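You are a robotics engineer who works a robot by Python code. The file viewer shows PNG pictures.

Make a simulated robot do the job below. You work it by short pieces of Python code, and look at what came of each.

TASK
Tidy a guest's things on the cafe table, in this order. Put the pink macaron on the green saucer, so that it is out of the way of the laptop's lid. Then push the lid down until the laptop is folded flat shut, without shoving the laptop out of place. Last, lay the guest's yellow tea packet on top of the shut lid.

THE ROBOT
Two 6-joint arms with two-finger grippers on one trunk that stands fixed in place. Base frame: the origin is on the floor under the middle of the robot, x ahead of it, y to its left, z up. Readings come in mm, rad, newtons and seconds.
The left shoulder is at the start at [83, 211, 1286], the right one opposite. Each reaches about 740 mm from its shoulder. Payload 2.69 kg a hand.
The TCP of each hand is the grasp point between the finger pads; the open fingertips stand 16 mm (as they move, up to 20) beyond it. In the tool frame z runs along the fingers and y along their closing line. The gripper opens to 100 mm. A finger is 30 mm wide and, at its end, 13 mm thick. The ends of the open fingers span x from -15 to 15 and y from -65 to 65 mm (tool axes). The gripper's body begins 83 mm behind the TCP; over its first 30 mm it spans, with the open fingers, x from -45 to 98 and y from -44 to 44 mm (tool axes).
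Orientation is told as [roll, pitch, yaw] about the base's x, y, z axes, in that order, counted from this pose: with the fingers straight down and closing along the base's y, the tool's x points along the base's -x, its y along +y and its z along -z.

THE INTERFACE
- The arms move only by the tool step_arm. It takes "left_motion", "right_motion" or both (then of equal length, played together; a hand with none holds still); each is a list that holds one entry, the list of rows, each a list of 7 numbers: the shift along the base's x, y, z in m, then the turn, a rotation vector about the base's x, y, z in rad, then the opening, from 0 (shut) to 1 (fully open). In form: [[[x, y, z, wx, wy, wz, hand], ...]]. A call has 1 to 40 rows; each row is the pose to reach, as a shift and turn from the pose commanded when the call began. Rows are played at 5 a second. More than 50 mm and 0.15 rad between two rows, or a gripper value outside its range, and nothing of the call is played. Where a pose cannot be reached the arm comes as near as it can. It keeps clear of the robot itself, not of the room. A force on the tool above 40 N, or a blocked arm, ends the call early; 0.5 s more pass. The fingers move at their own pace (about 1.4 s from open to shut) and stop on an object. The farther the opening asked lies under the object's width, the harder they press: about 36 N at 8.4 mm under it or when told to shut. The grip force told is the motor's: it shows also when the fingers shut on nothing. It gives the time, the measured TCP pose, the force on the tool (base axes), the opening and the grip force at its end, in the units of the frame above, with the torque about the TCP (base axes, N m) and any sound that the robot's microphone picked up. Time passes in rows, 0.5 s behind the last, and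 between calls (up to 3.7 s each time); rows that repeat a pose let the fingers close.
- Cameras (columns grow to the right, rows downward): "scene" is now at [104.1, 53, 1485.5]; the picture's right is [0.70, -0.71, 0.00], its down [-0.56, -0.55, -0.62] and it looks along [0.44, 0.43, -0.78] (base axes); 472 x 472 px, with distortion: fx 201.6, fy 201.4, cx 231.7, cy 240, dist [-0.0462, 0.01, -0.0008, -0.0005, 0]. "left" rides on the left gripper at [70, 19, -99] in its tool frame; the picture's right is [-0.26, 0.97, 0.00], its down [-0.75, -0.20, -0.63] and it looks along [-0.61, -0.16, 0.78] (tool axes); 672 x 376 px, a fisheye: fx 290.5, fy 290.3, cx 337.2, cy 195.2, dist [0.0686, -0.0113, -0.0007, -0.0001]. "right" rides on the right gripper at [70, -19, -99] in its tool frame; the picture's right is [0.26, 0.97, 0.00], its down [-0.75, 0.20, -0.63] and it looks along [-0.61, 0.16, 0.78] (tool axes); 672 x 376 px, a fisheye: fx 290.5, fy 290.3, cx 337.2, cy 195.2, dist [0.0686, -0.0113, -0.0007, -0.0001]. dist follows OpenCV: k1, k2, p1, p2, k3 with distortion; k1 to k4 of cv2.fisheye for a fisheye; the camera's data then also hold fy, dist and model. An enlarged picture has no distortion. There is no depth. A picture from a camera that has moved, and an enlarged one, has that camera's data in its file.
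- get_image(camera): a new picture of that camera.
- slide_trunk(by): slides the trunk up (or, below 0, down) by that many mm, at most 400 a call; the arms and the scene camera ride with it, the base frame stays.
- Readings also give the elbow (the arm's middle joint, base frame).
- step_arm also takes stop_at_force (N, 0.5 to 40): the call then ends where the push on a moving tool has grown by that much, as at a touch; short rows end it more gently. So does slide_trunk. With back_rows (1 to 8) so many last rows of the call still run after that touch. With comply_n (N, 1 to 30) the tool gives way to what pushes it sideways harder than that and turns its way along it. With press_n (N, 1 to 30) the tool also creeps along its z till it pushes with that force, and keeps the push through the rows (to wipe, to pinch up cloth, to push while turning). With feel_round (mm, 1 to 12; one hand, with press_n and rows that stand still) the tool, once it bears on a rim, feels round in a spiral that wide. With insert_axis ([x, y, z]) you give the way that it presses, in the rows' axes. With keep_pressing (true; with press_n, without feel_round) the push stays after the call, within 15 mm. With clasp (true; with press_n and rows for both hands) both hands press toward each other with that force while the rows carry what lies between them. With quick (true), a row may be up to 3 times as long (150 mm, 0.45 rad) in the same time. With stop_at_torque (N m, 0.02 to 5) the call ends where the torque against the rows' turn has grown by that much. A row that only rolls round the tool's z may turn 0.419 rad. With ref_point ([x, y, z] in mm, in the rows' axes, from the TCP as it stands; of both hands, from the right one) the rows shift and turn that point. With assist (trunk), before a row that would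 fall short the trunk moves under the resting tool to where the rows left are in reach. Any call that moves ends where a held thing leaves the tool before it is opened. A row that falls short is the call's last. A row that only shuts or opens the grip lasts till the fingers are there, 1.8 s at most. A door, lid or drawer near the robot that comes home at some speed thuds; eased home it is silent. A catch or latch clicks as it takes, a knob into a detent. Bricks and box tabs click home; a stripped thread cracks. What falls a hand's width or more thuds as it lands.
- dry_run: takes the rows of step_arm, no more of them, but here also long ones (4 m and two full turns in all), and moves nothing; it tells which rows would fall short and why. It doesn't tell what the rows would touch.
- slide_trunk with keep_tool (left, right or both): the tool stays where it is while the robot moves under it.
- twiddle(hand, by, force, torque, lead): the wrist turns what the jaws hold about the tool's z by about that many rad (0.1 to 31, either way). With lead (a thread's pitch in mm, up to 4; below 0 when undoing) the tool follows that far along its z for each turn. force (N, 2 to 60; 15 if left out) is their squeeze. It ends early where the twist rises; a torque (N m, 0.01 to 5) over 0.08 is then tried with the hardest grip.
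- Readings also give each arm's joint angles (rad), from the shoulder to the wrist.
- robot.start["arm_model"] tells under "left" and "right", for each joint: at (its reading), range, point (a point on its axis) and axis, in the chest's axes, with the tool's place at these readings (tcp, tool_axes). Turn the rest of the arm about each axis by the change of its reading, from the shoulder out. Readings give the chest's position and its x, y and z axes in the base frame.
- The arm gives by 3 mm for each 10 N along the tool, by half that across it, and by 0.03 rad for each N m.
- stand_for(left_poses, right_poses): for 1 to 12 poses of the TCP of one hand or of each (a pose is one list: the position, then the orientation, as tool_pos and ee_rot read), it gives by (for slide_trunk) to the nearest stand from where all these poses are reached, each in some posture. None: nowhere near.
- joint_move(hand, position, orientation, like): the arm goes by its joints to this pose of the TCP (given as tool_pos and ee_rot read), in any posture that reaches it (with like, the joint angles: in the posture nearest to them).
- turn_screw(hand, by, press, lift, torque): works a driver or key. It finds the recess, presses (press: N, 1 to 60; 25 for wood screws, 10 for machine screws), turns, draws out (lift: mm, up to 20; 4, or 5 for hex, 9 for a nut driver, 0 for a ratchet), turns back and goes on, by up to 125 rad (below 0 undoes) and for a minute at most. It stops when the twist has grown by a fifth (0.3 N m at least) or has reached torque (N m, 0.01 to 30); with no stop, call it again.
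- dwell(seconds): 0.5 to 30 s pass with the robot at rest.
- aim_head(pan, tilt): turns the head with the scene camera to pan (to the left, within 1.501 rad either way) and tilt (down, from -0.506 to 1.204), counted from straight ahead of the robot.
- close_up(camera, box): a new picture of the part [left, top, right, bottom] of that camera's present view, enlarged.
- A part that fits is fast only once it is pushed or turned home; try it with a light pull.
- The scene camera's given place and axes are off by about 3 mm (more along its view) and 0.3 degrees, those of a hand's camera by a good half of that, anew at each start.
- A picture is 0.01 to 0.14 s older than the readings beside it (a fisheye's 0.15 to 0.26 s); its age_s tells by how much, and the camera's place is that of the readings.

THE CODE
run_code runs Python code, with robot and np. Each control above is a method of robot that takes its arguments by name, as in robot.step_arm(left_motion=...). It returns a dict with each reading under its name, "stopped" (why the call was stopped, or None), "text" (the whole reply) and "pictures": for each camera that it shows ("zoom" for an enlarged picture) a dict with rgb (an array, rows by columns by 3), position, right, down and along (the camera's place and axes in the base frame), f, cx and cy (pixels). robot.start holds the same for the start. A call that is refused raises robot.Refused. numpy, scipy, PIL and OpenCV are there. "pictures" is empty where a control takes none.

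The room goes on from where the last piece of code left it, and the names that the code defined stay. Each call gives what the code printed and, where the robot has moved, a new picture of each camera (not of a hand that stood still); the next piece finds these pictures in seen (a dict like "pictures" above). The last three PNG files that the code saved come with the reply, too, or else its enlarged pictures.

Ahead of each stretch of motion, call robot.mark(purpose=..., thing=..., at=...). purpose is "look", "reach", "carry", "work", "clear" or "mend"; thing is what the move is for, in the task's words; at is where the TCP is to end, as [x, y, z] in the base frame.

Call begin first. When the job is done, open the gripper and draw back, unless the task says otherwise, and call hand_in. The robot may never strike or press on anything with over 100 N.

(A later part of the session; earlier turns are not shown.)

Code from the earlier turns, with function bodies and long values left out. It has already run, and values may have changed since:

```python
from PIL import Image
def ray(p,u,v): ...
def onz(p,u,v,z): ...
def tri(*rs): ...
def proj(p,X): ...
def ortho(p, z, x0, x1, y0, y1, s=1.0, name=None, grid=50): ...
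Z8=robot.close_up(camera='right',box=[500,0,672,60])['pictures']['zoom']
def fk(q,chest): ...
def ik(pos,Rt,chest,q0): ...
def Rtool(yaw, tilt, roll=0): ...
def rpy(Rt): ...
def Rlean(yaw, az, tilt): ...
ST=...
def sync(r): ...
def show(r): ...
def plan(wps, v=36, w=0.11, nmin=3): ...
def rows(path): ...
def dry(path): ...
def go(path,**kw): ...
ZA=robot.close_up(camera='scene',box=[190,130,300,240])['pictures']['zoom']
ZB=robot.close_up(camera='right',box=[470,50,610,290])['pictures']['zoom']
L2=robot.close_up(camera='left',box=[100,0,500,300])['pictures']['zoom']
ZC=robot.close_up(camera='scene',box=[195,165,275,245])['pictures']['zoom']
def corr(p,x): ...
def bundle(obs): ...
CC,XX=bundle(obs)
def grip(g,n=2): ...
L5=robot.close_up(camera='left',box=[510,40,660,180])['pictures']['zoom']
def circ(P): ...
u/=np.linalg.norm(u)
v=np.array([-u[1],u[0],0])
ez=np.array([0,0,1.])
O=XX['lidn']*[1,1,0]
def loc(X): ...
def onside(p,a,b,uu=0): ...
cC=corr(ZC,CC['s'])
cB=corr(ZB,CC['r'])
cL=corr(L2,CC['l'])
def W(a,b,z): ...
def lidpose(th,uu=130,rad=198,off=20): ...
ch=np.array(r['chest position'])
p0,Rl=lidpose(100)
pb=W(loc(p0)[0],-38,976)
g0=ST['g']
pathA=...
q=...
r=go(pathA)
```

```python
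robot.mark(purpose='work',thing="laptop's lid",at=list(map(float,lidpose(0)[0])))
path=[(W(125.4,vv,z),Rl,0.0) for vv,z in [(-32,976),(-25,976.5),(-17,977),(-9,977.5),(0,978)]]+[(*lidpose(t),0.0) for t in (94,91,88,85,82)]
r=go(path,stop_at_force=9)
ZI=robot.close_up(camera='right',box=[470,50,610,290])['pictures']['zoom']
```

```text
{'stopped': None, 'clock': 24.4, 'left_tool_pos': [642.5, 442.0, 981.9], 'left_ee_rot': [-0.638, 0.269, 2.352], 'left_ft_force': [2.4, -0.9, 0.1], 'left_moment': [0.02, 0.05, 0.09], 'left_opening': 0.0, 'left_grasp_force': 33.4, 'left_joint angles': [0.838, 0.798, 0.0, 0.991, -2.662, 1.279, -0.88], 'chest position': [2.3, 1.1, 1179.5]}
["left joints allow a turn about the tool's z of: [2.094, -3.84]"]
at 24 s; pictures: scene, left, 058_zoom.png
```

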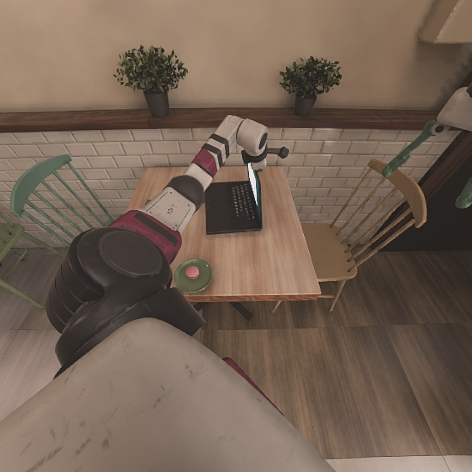

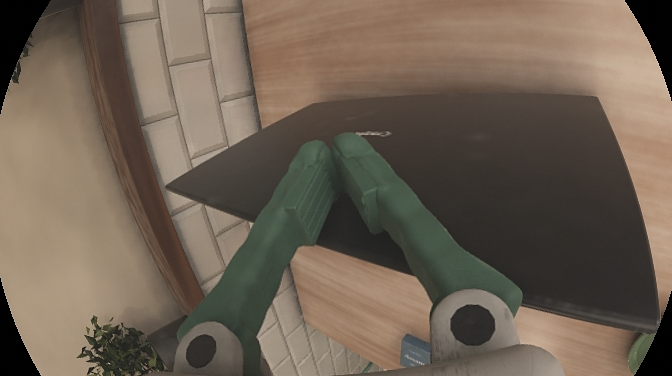

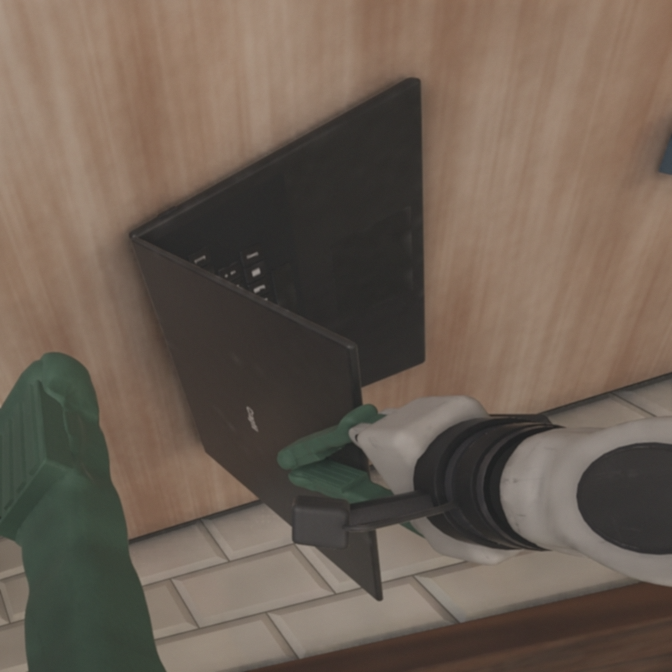

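```python
ths=[80,77]+list(np.arange(73,12,-4))+[10,8]
r=go([(*lidpose(t),0.0) for t in ths])
if not r['stopped'] and np.linalg.norm(r['left_ft_force'])<8:
    r=go([(*lidpose(t),0.0) for t in (7,6,5,4,3,2.2,1.5,0.8,0.2,-0.4,-1,-1.6,-2.2,-2.8)],stop_at_force=6)
ZI=robot.close_up(camera='right',box=[470,50,610,290])['pictures']['zoom']
ZJ=robot.close_up(camera='scene',box=[195,175,275,250])['pictures']['zoom']
```

```text
{'stopped': None, 'clock': 28.9, 'left_tool_pos': [502.4, 559.8, 830.7], 'left_ee_rot': [-0.508, 0.032, 2.43], 'left_ft_force': [-0.1, -0.6, -0.1], 'left_moment': [0.01, 0.05, 0.05], 'left_opening': 0.0, 'left_grasp_force': 33.6, 'left_joint angles': [0.431, 0.927, 0.0, 0.923, -2.519, 1.108, -1.028], 'chest position': [1.7, 1.4, 1179.5]}
["left joints allow a turn about the tool's z of: [1.92, -4.014]"]
{'stopped': "stopped in row 14 (left hand): the force on the tool changed by as much as was asked; the commanded pose now lies on the row's line, as far along as the tool got", 'clock': 32.2, 'left_tool_pos': [497.5, 563.7, 800.1], 'left_ee_rot': [-0.492, 0.014, 2.439], 'left_ft_force': [1.5, 1.6, 2.4], 'left_moment': [0.04, 0.05, 0.0], 'left_opening': 0.0, 'left_grasp_force': 33.8, 'left_joint angles': [0.457, 0.881, 0.0, 0.789, -2.55, 1.028, -1.08], 'chest position': [-0.3, -1.0, 1180.5]}
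["left joints allow a turn about the tool's z of: [1.92, -4.014]", "stopped in row 14 (left hand): the force on the tool changed by as much as was asked; the commanded pose now lies on the row's line, as far along as the tool got"]
at 32 s; pictures: scene, left, 062_zoom.png, 063_zoom.png
```

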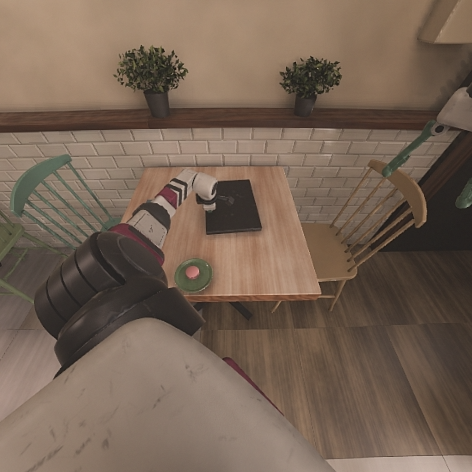

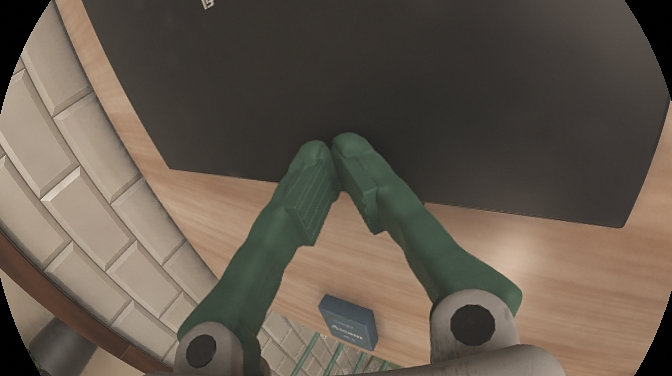

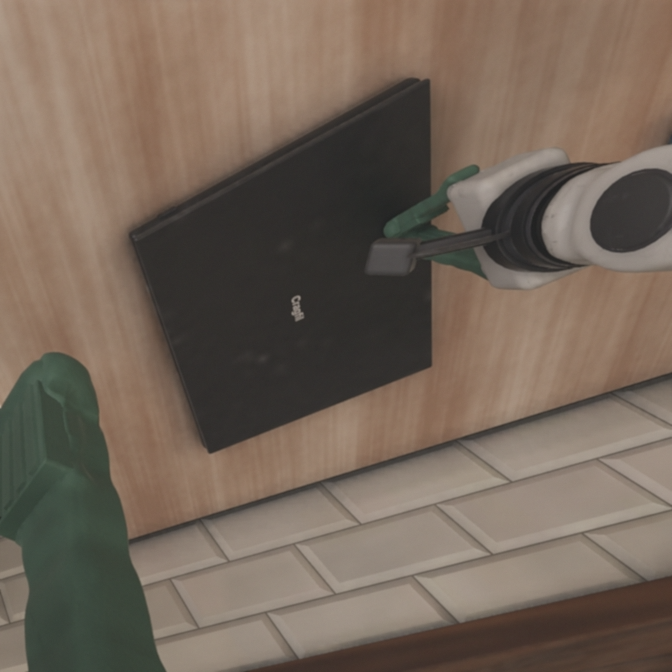

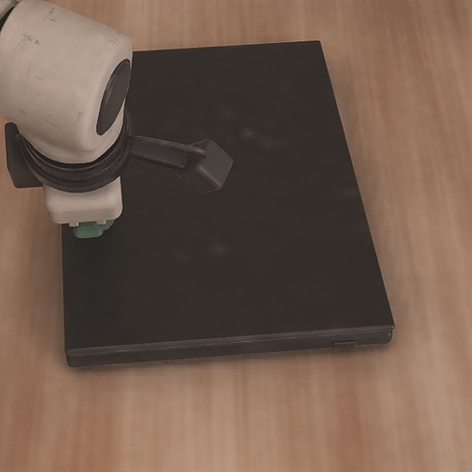

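```python
ZK=robot.close_up(camera='scene',box=[200,205,270,255])['pictures']['zoom']
ZL=robot.close_up(camera='right',box=[480,50,590,130])['pictures']['zoom']
def boost(im,g=0.55):return (255*(im/255.)**g).astype('u1')
Image.fromarray(boost(ZK['rgb'][180:300])).resize((1416,360),Image.BICUBIC).save('a.png')
Image.fromarray(boost(ZL['rgb'])).resize((1008,1008),Image.BICUBIC).save('b.png')
c8=corr(Z8,CC['r'])
for nm,c5 in (('raw',L5),('corr',corr(L5,CC['l']))):
    print(nm)
    for a,b in [((384,347),(231,648)),((372,275),(270,556)),((521,134),(543,478)),((523,224),(421,604)),((362,355),(214,622)),((351,284),(247,531)),((493,148),(495,458))]:
        print(tri(ray(c8,*a),ray(c5,*b)))
```

```text
raw
(array([170.351, 488.978, 781.154]), [0.7, 0.7])
(array([148.214, 432.465, 786.308]), [0.7, 0.7])
(array([ 70.204, 478.112, 777.855]), [1.7, 1.7])
(array([ 96.239, 528.324, 779.436]), [1.4, 1.4])
(array([169.449, 490.894, 760.539]), [0.9, 0.9])
(array([147.711, 431.805, 769.94 ]), [0.8, 0.8])
(array([ 69.282, 478.037, 760.747]), [2.2, 2.2])
corr
(array([171.658, 486.055, 785.482]), [0.1, 0.1])
(array([149.935, 429.494, 791.128]), [0.0, 0.0])
(array([ 73.766, 473.286, 783.887]), [1.4, 1.4])
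(array([ 98.654, 524.091, 784.404]), [0.9, 0.9])
(array([170.758, 488.092, 764.914]), [0.2, 0.2])
(array([149.29 , 429.218, 774.516]), [0.0, 0.0])
(array([ 73.142, 472.843, 767.441]), [1.8, 1.8])
at 32 s; pictures: a.png, b.png
```

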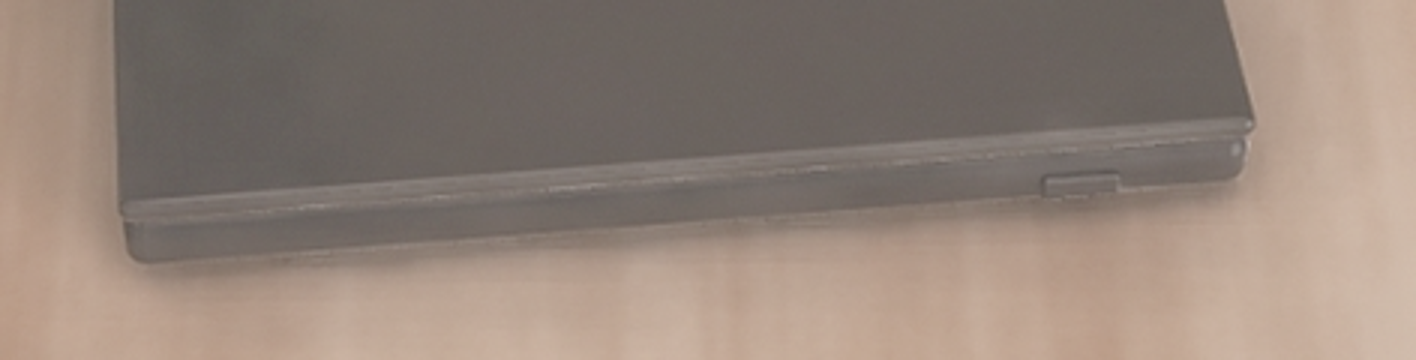

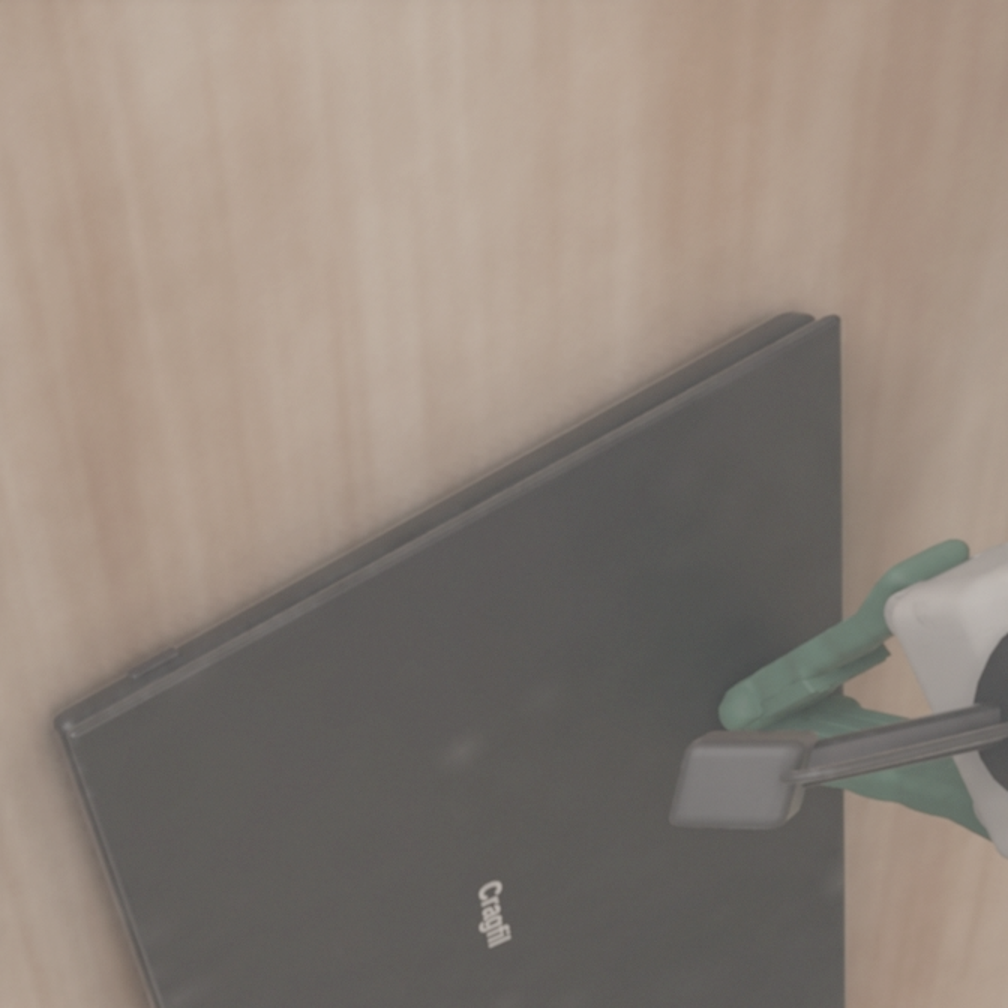

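```python
Rp=Rtool(152,24);pk=np.array([125,480,784.]);ppre=pk-Rp[:,2]*60
p=ST['p'].copy()
path=plan([(p+[-6,-4,35],ST['R'],0.0),([340,505,875],Rlean(146,100,20),0.7),([175,462,862],Rp,0.9),(ppre,Rp,0.9)],v=32)
ch=np.array(r['chest position']);q=np.array(r['left_joint angles'])
for p_,Rr,g in path+[(pk,Rp,0)]:
    q,e=ik(p_,Rr,ch,q);print(p_.round(),q,round(e,1),fk(q,ch)[2][3].round())
for uu in (120,130,140):print(ik(W(uu,158,803),Rtool(50,24),ch,[0.8,0.75,0,0.4,-2.67,1.05,-2.7]))
t=dry(path)
if 'short' not in t:
    robot.mark(purpose='reach',thing='yellow tea packet',at=list(map(float,pk)))
    r=go(path)
```

```text
[497. 563. 813.] [ 0.448  0.902  0.     0.836 -2.538  1.068 -1.066] 0.0 [ 205.  426. 1038.]
[492. 560. 834.] [ 0.415  0.946  0.     0.954 -2.513  1.15  -1.018] 0.0 [ 195.  435. 1043.]
[478. 553. 847.] [ 0.404  0.972  0.     1.044 -2.522  1.286 -0.962] 0.0 [ 191.  440. 1048.]
[453. 543. 858.] [ 0.353  1.012  0.     1.178 -2.5    1.425 -0.885] 0.0 [ 177.  448. 1051.]
[421. 532. 866.] [ 0.279  1.062  0.     1.323 -2.453  1.548 -0.796] 0.0 [ 159.  458. 1056.]
[386. 520. 872.] [ 0.198  1.116  0.     1.456 -2.39   1.645 -0.704] 0.0 [ 139.  467. 1063.]
[352. 509. 875.] [ 0.122  1.162  0.     1.561 -2.328  1.718 -0.62 ] 0.0 [ 122.  474. 1071.]
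[322. 499. 875.] [ 0.052  1.203  0.     1.635 -2.261  1.757 -0.549] 0.0 [ 107.  479. 1079.]
[291. 489. 874.] [-0.031  1.249  0.     1.707 -2.182  1.769 -0.474] 0.0 [  91.  484. 1089.]
[260. 479. 872.] [-0.121  1.295  0.     1.773 -2.105  1.762 -0.401] 0.0 [  76.  488. 1100.]
[229. 470. 870.] [-0.215  1.339  0.     1.828 -2.037  1.738 -0.339] 0.0 [  61.  492. 1113.]
[199. 464. 866.] [-0.31   1.379  0.     1.864 -1.978  1.699 -0.296] 0.0 [  49.  494. 1125.]
[172. 462. 861.] [-0.404  1.415  0.     1.878 -1.933  1.646 -0.277] 0.0 [  37.  495. 1137.]
[154. 466. 847.] [-0.485  1.414  0.     1.88  -1.956  1.57  -0.283] 0.0 [  26.  494. 1139.]
[147. 469. 839.] [-0.515  1.4    0.     1.872 -1.977  1.542 -0.295] 0.0 [  20.  493. 1137.]
[125. 480. 784.] [-0.525  1.204  0.     1.753 -2.165  1.516 -0.423] 0.0 [  -5.  476. 1089.]
(array([ 0.75 ,  0.74 ,  0.   ,  0.481, -2.722,  1.043, -2.668]), np.float64(2.355635000846917e-11))
(array([ 0.88 ,  0.737,  0.   ,  0.2  , -2.72 ,  0.9  , -2.765]), np.float64(1.161344448298837e-13))
(array([ 0.919,  0.742,  0.   ,  0.105, -2.708,  0.83 , -2.807]), np.float64(6.596769745477261))
15 every row is in reach
{'stopped': None, 'clock': 35.6, 'left_tool_pos': [146.0, 467.8, 839.0], 'left_ee_rot': [0.002, -0.411, 2.651], 'left_ft_force': [0.6, 0.6, 0.1], 'left_moment': [-0.04, 0.01, -0.03], 'left_opening': 90.2, 'left_grasp_force': 0.0, 'left_joint angles': [-0.522, 1.405, 0.0, 1.881, -1.97, 1.532, -0.288], 'chest position': [-0.5, -0.2, 1179.6]}
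["left joints allow a turn about the tool's z of: [2.618, -3.142]"]
at 36 s; pictures: scene, left
```

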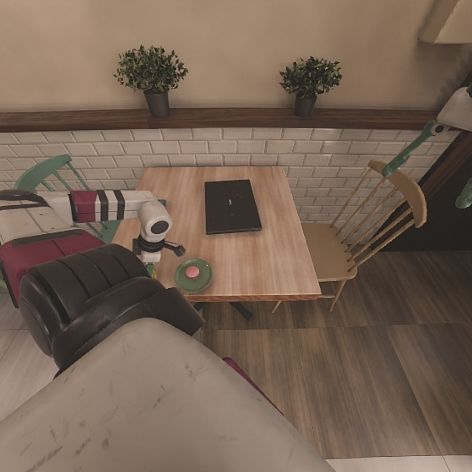

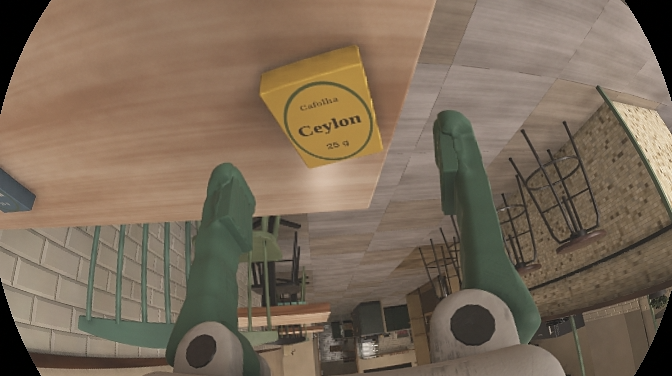

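```python
S5=dict(seen);Lp=S5['left']
cs=[(260,94),(362,64),(383,150),(308,168)]
for a,b in zip(cs+[(262,73),(357,45)],[(231,648),(270,556),(543,478),(421,604),(214,622),(247,531)]):
    print(tri(ray(Lp,*a),ray(L5,*b)))
for z in (778,781,784):
    Q=np.array([onz(Lp,*a,z) for a in cs])
    d=(Q[2]+Q[3]-Q[0]-Q[1])/2
    print(z,Q.mean(0),np.degrees(np.arctan2(d[1],d[0])),np.linalg.norm(d),np.linalg.norm(Q[0]-Q[1]),np.linalg.norm(Q[2]-Q[3]))
```

```text
(array([169.778, 495.153, 777.623]), [0.9, 0.9])
(array([144.604, 443.893, 777.683]), [1.5, 1.5])
(array([ 69.998, 481.151, 776.346]), [0.5, 0.5])
(array([ 95.108, 534.778, 775.723]), [0.0, 0.0])
(array([168.886, 496.586, 756.495]), [1.0, 1.0])
(array([143.743, 444.118, 758.688]), [1.4, 1.4])
778 [120.264 488.221 778.   ] 153.07649538671504 80.29083869933423 57.20395382362845 58.17137998837954
781 [122.918 486.138 781.   ] 153.076495386715 78.3420319347873 55.81550834247237 56.75945328963243
784 [125.571 484.055 784.   ] 153.07649538671504 76.39322517024033 54.42706286131638 55.3475265908854
at 36 s; pictures: none, as the robot has not moved
```

```python
Rp=Rtool(153,24);pk=np.array([125,486,782.])
robot.mark(purpose='reach',thing='yellow tea packet',at=list(map(float,pk)))
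r=go(plan([(pk-Rp[:,2]*10,Rp,0.8)],v=18))
r=go(plan([(pk,Rp,0.8)],v=5),stop_at_force=3)
L8=robot.close_up(camera='left',box=[200,70,480,250])['pictures']['zoom']
ZM=robot.close_up(camera='right',box=[540,0,672,50])['pictures']['zoom']
```

```text
{'stopped': None, 'clock': 36.9, 'left_tool_pos': [129.8, 483.4, 791.0], 'left_ee_rot': [0.009, -0.414, 2.666], 'left_ft_force': [-0.2, -0.6, -0.3], 'left_moment': [-0.02, 0.0, -0.02], 'left_opening': 81.0, 'left_grasp_force': 0.1, 'left_joint angles': [-0.525, 1.236, 0.0, 1.749, -2.121, 1.508, -0.412], 'chest position': [-0.1, -0.2, 1179.6]}
["left joints allow a turn about the tool's z of: [2.443, -3.316]"]
{'stopped': None, 'clock': 38.1, 'left_tool_pos': [124.5, 485.4, 781.1], 'left_ee_rot': [0.009, -0.414, 2.666], 'left_ft_force': [-0.3, 0.4, -0.1], 'left_moment': [-0.01, -0.02, 0.01], 'left_opening': 81.0, 'left_grasp_force': 0.0, 'left_joint angles': [-0.527, 1.208, 0.0, 1.723, -2.147, 1.496, -0.436], 'chest position': [-0.1, -0.3, 1179.6]}
["left joints allow a turn about the tool's z of: [2.443, -3.316]"]
at 38 s; pictures: scene, left, 072_zoom.png, 073_zoom.png
```

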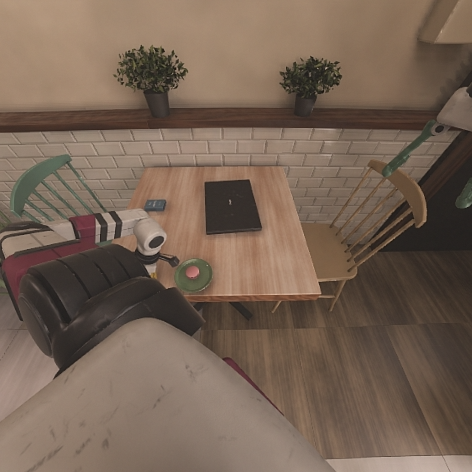

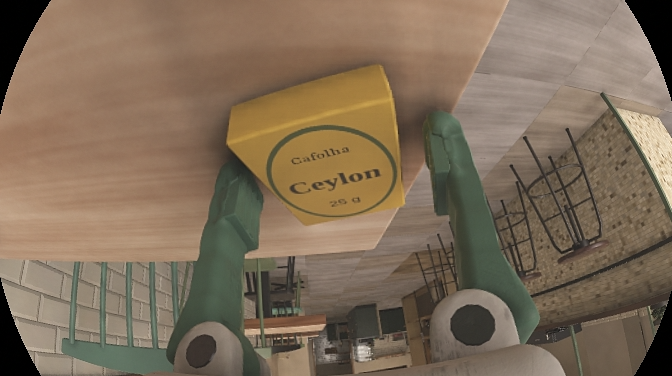

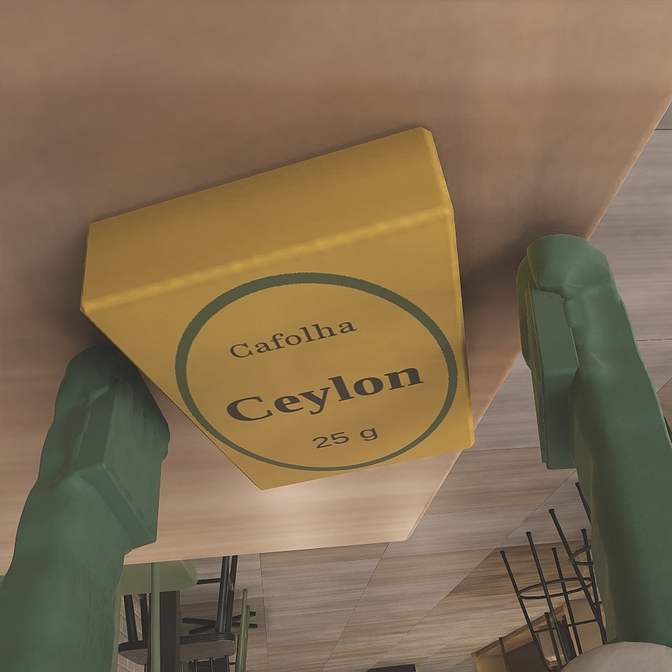

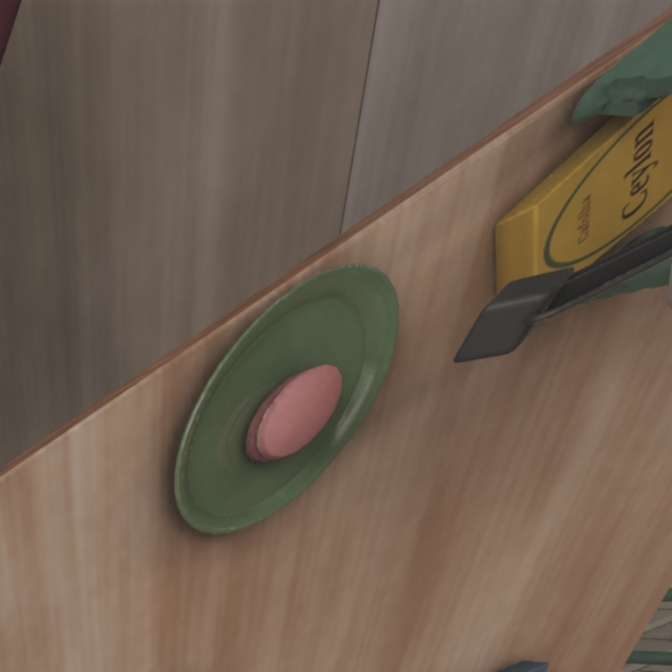

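```python
r=grip(0.525,1)
```

```text
{'stopped': None, 'clock': 39.6, 'left_tool_pos': [124.5, 485.1, 781.4], 'left_ee_rot': [0.006, -0.414, 2.675], 'left_ft_force': [0.2, 0.0, 0.3], 'left_moment': [-0.02, 0.0, 0.01], 'left_opening': 59.4, 'left_grasp_force': 20.2, 'left_joint angles': [-0.527, 1.208, 0.0, 1.724, -2.145, 1.496, -0.426], 'chest position': [-0.2, -0.4, 1179.6]}
["left joints allow a turn about the tool's z of: [2.443, -3.316]"]
at 40 s; pictures: scene, left
```

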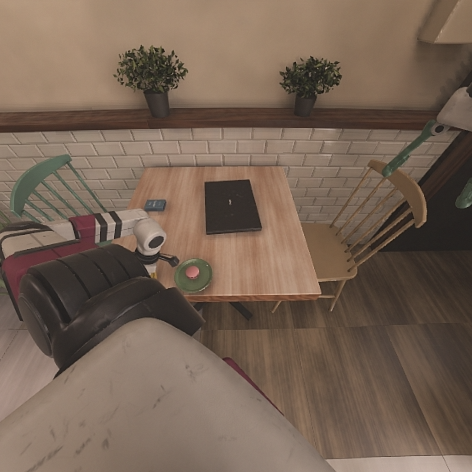

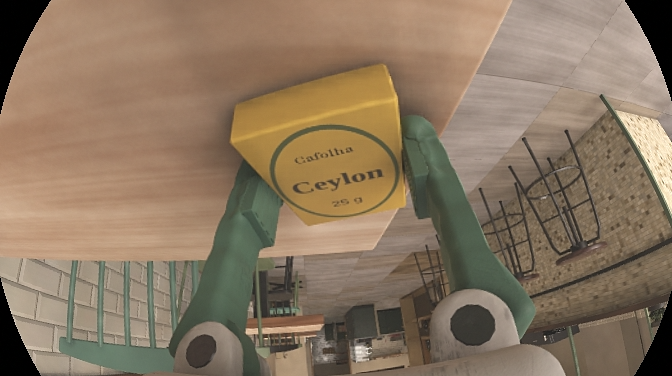

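```python
Rq=Rtool(50,24);pl=W(121,155,805);g=0.525
path=plan([([135,482,820],Rp,g),([210,488,858],Rtool(133,24),g),([490,505,862],Rtool(58,24),g),(pl+[-4,-1,35],Rq,g),(pl+[0,0,14],Rq,g)],v=32,w=0.13)
t=dry(path+[(pl-[0,0,8],Rq,g)])
if 'short' not in t:
    robot.mark(purpose='carry',thing='yellow tea packet',at=list(map(float,pl)))
    r=go(path)
    if not r['stopped']:
        r=go([(pl+[0,0,d],Rq,g) for d in (11,8,5.5,3.5,1.5,0,-1.5,-3,-4.5,-6,-7.5,-9)],stop_at_force=3)
```

```text
20 every row is in reach
{'stopped': None, 'clock': 44.0, 'left_tool_pos': [559.5, 505.4, 817.6], 'left_ee_rot': [0.005, -0.415, 0.874], 'left_ft_force': [-0.6, -0.2, -0.6], 'left_moment': [0.01, 0.02, 0.0], 'left_opening': 59.4, 'left_grasp_force': 20.4, 'left_joint angles': [0.747, 0.752, 0.0, 0.56, -2.733, 1.124, -2.639], 'chest position': [0.3, 0.0, 1180.1]}
["left joints allow a turn about the tool's z of: [0.349, -5.585]"]
{'stopped': "stopped in row 9 (left hand): the force on the tool changed by as much as was asked; the commanded pose now lies on the row's line, as far along as the tool got", 'clock': 46.3, 'left_tool_pos': [558.3, 505.1, 805.8], 'left_ee_rot': [0.006, -0.413, 0.878], 'left_ft_force': [1.0, 0.3, 1.0], 'left_moment': [-0.01, -0.05, -0.02], 'left_opening': 59.4, 'left_grasp_force': 20.4, 'left_joint angles': [0.77, 0.735, 0.0, 0.464, -2.738, 1.051, -2.658], 'chest position': [-0.2, -0.2, 1180.1]}
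["left joints allow a turn about the tool's z of: [0.349, -5.585]", "stopped in row 9 (left hand): the force on the tool changed by as much as was asked; the commanded pose now lies on the row's line, as far along as the tool got"]
at 46 s; pictures: scene, left
```

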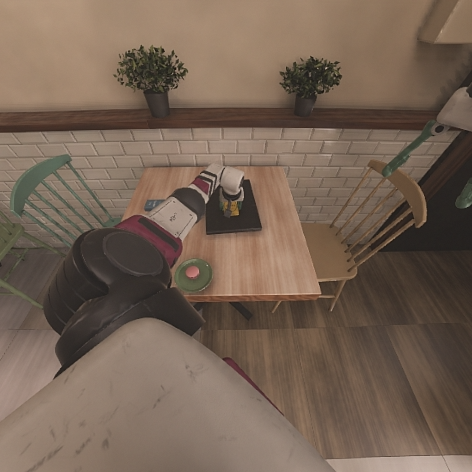

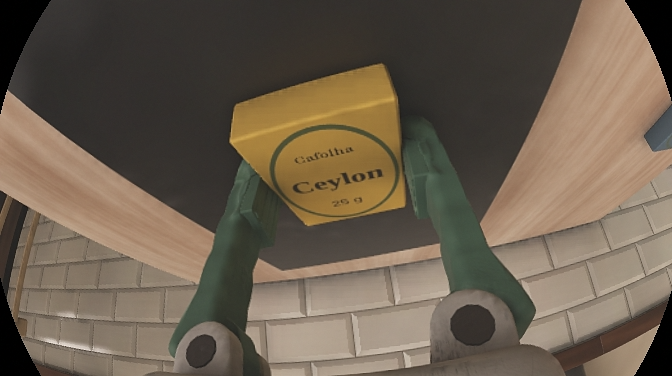

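```python
p=ST['p'].copy();end=np.array([470,450,945.])
robot.mark(purpose='clear',thing='yellow tea packet',at=list(map(float,end)))
r=grip(0.8,1)
path=plan([(p+[-9,-10,45],ST['R'],0.85),(end,Rtool(52,20),1.0)],v=30)
t=dry(path)
if 'short' not in t: r=go(path)
ZN=robot.close_up(camera='scene',box=[130,150,320,310])['pictures']['zoom']
ZO=robot.close_up(camera='right',box=[470,50,610,290])['pictures']['zoom']
ZP=robot.close_up(camera='scene',box=[195,175,275,250])['pictures']['zoom']
```

```text
{'stopped': None, 'clock': 47.2, 'left_tool_pos': [558.6, 505.3, 804.1], 'left_ee_rot': [0.006, -0.413, 0.878], 'left_ft_force': [-0.1, -0.3, -0.1], 'left_moment': [0.03, -0.01, -0.01], 'left_opening': 79.7, 'left_grasp_force': 0.1, 'left_joint angles': [0.771, 0.735, 0.0, 0.461, -2.738, 1.047, -2.66], 'chest position': [-0.0, 0.1, 1180.1]}
["left joints allow a turn about the tool's z of: [0.349, -5.585]"]
8 every row is in reach
{'stopped': None, 'clock': 49.2, 'left_tool_pos': [470.3, 451.5, 944.7], 'left_ee_rot': [0.003, -0.354, 0.904], 'left_ft_force': [-0.1, 0.4, -0.5], 'left_moment': [0.02, 0.0, -0.03], 'left_opening': 99.4, 'left_grasp_force': 0.1, 'left_joint angles': [0.478, 1.023, 0.0, 1.511, -2.412, 1.791, -2.239], 'chest position': [0.2, 0.9, 1180.9]}
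["left joints allow a turn about the tool's z of: [0.698, -5.236]"]
at 49 s; pictures: scene, left, 084_zoom.png, 085_zoom.png, 086_zoom.png
```

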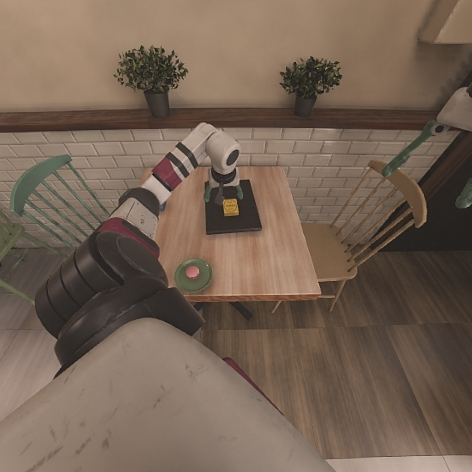

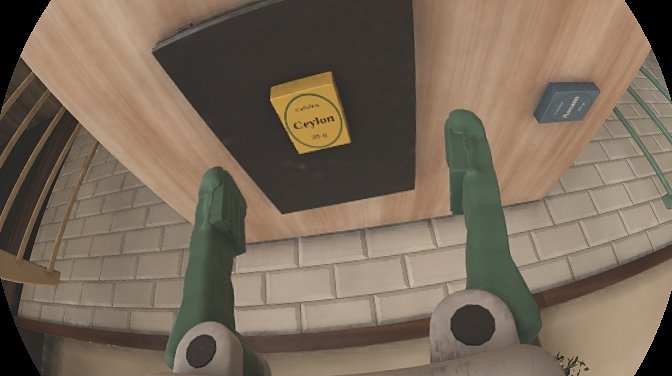

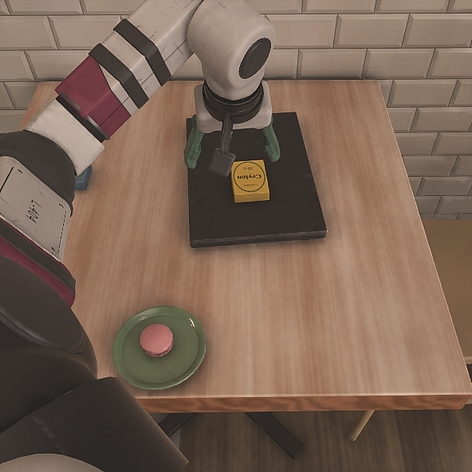

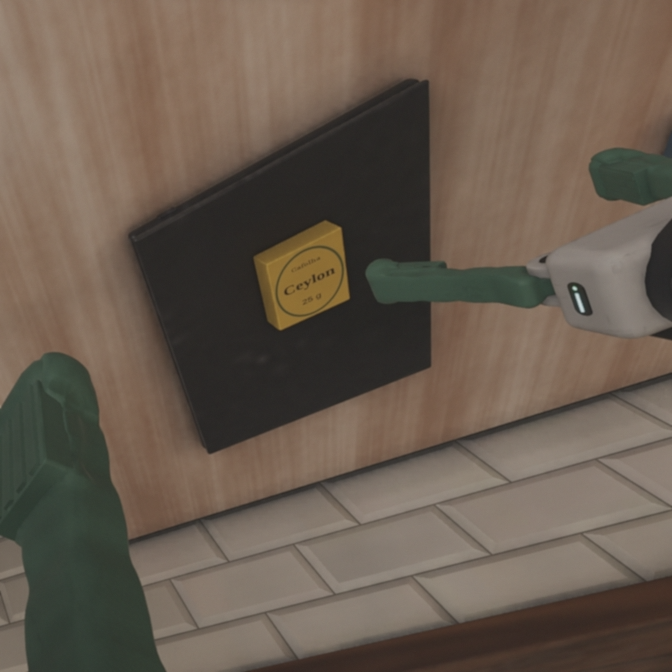

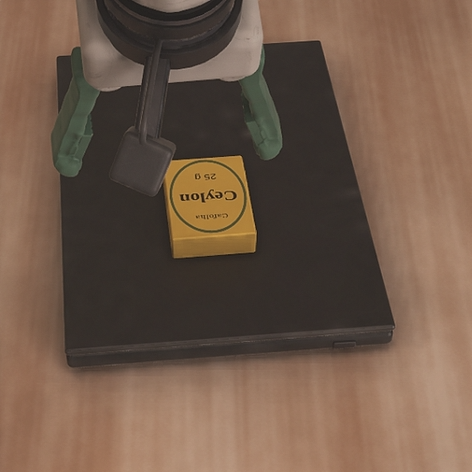

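Request:
hand_in()

```text
Handed in.
```

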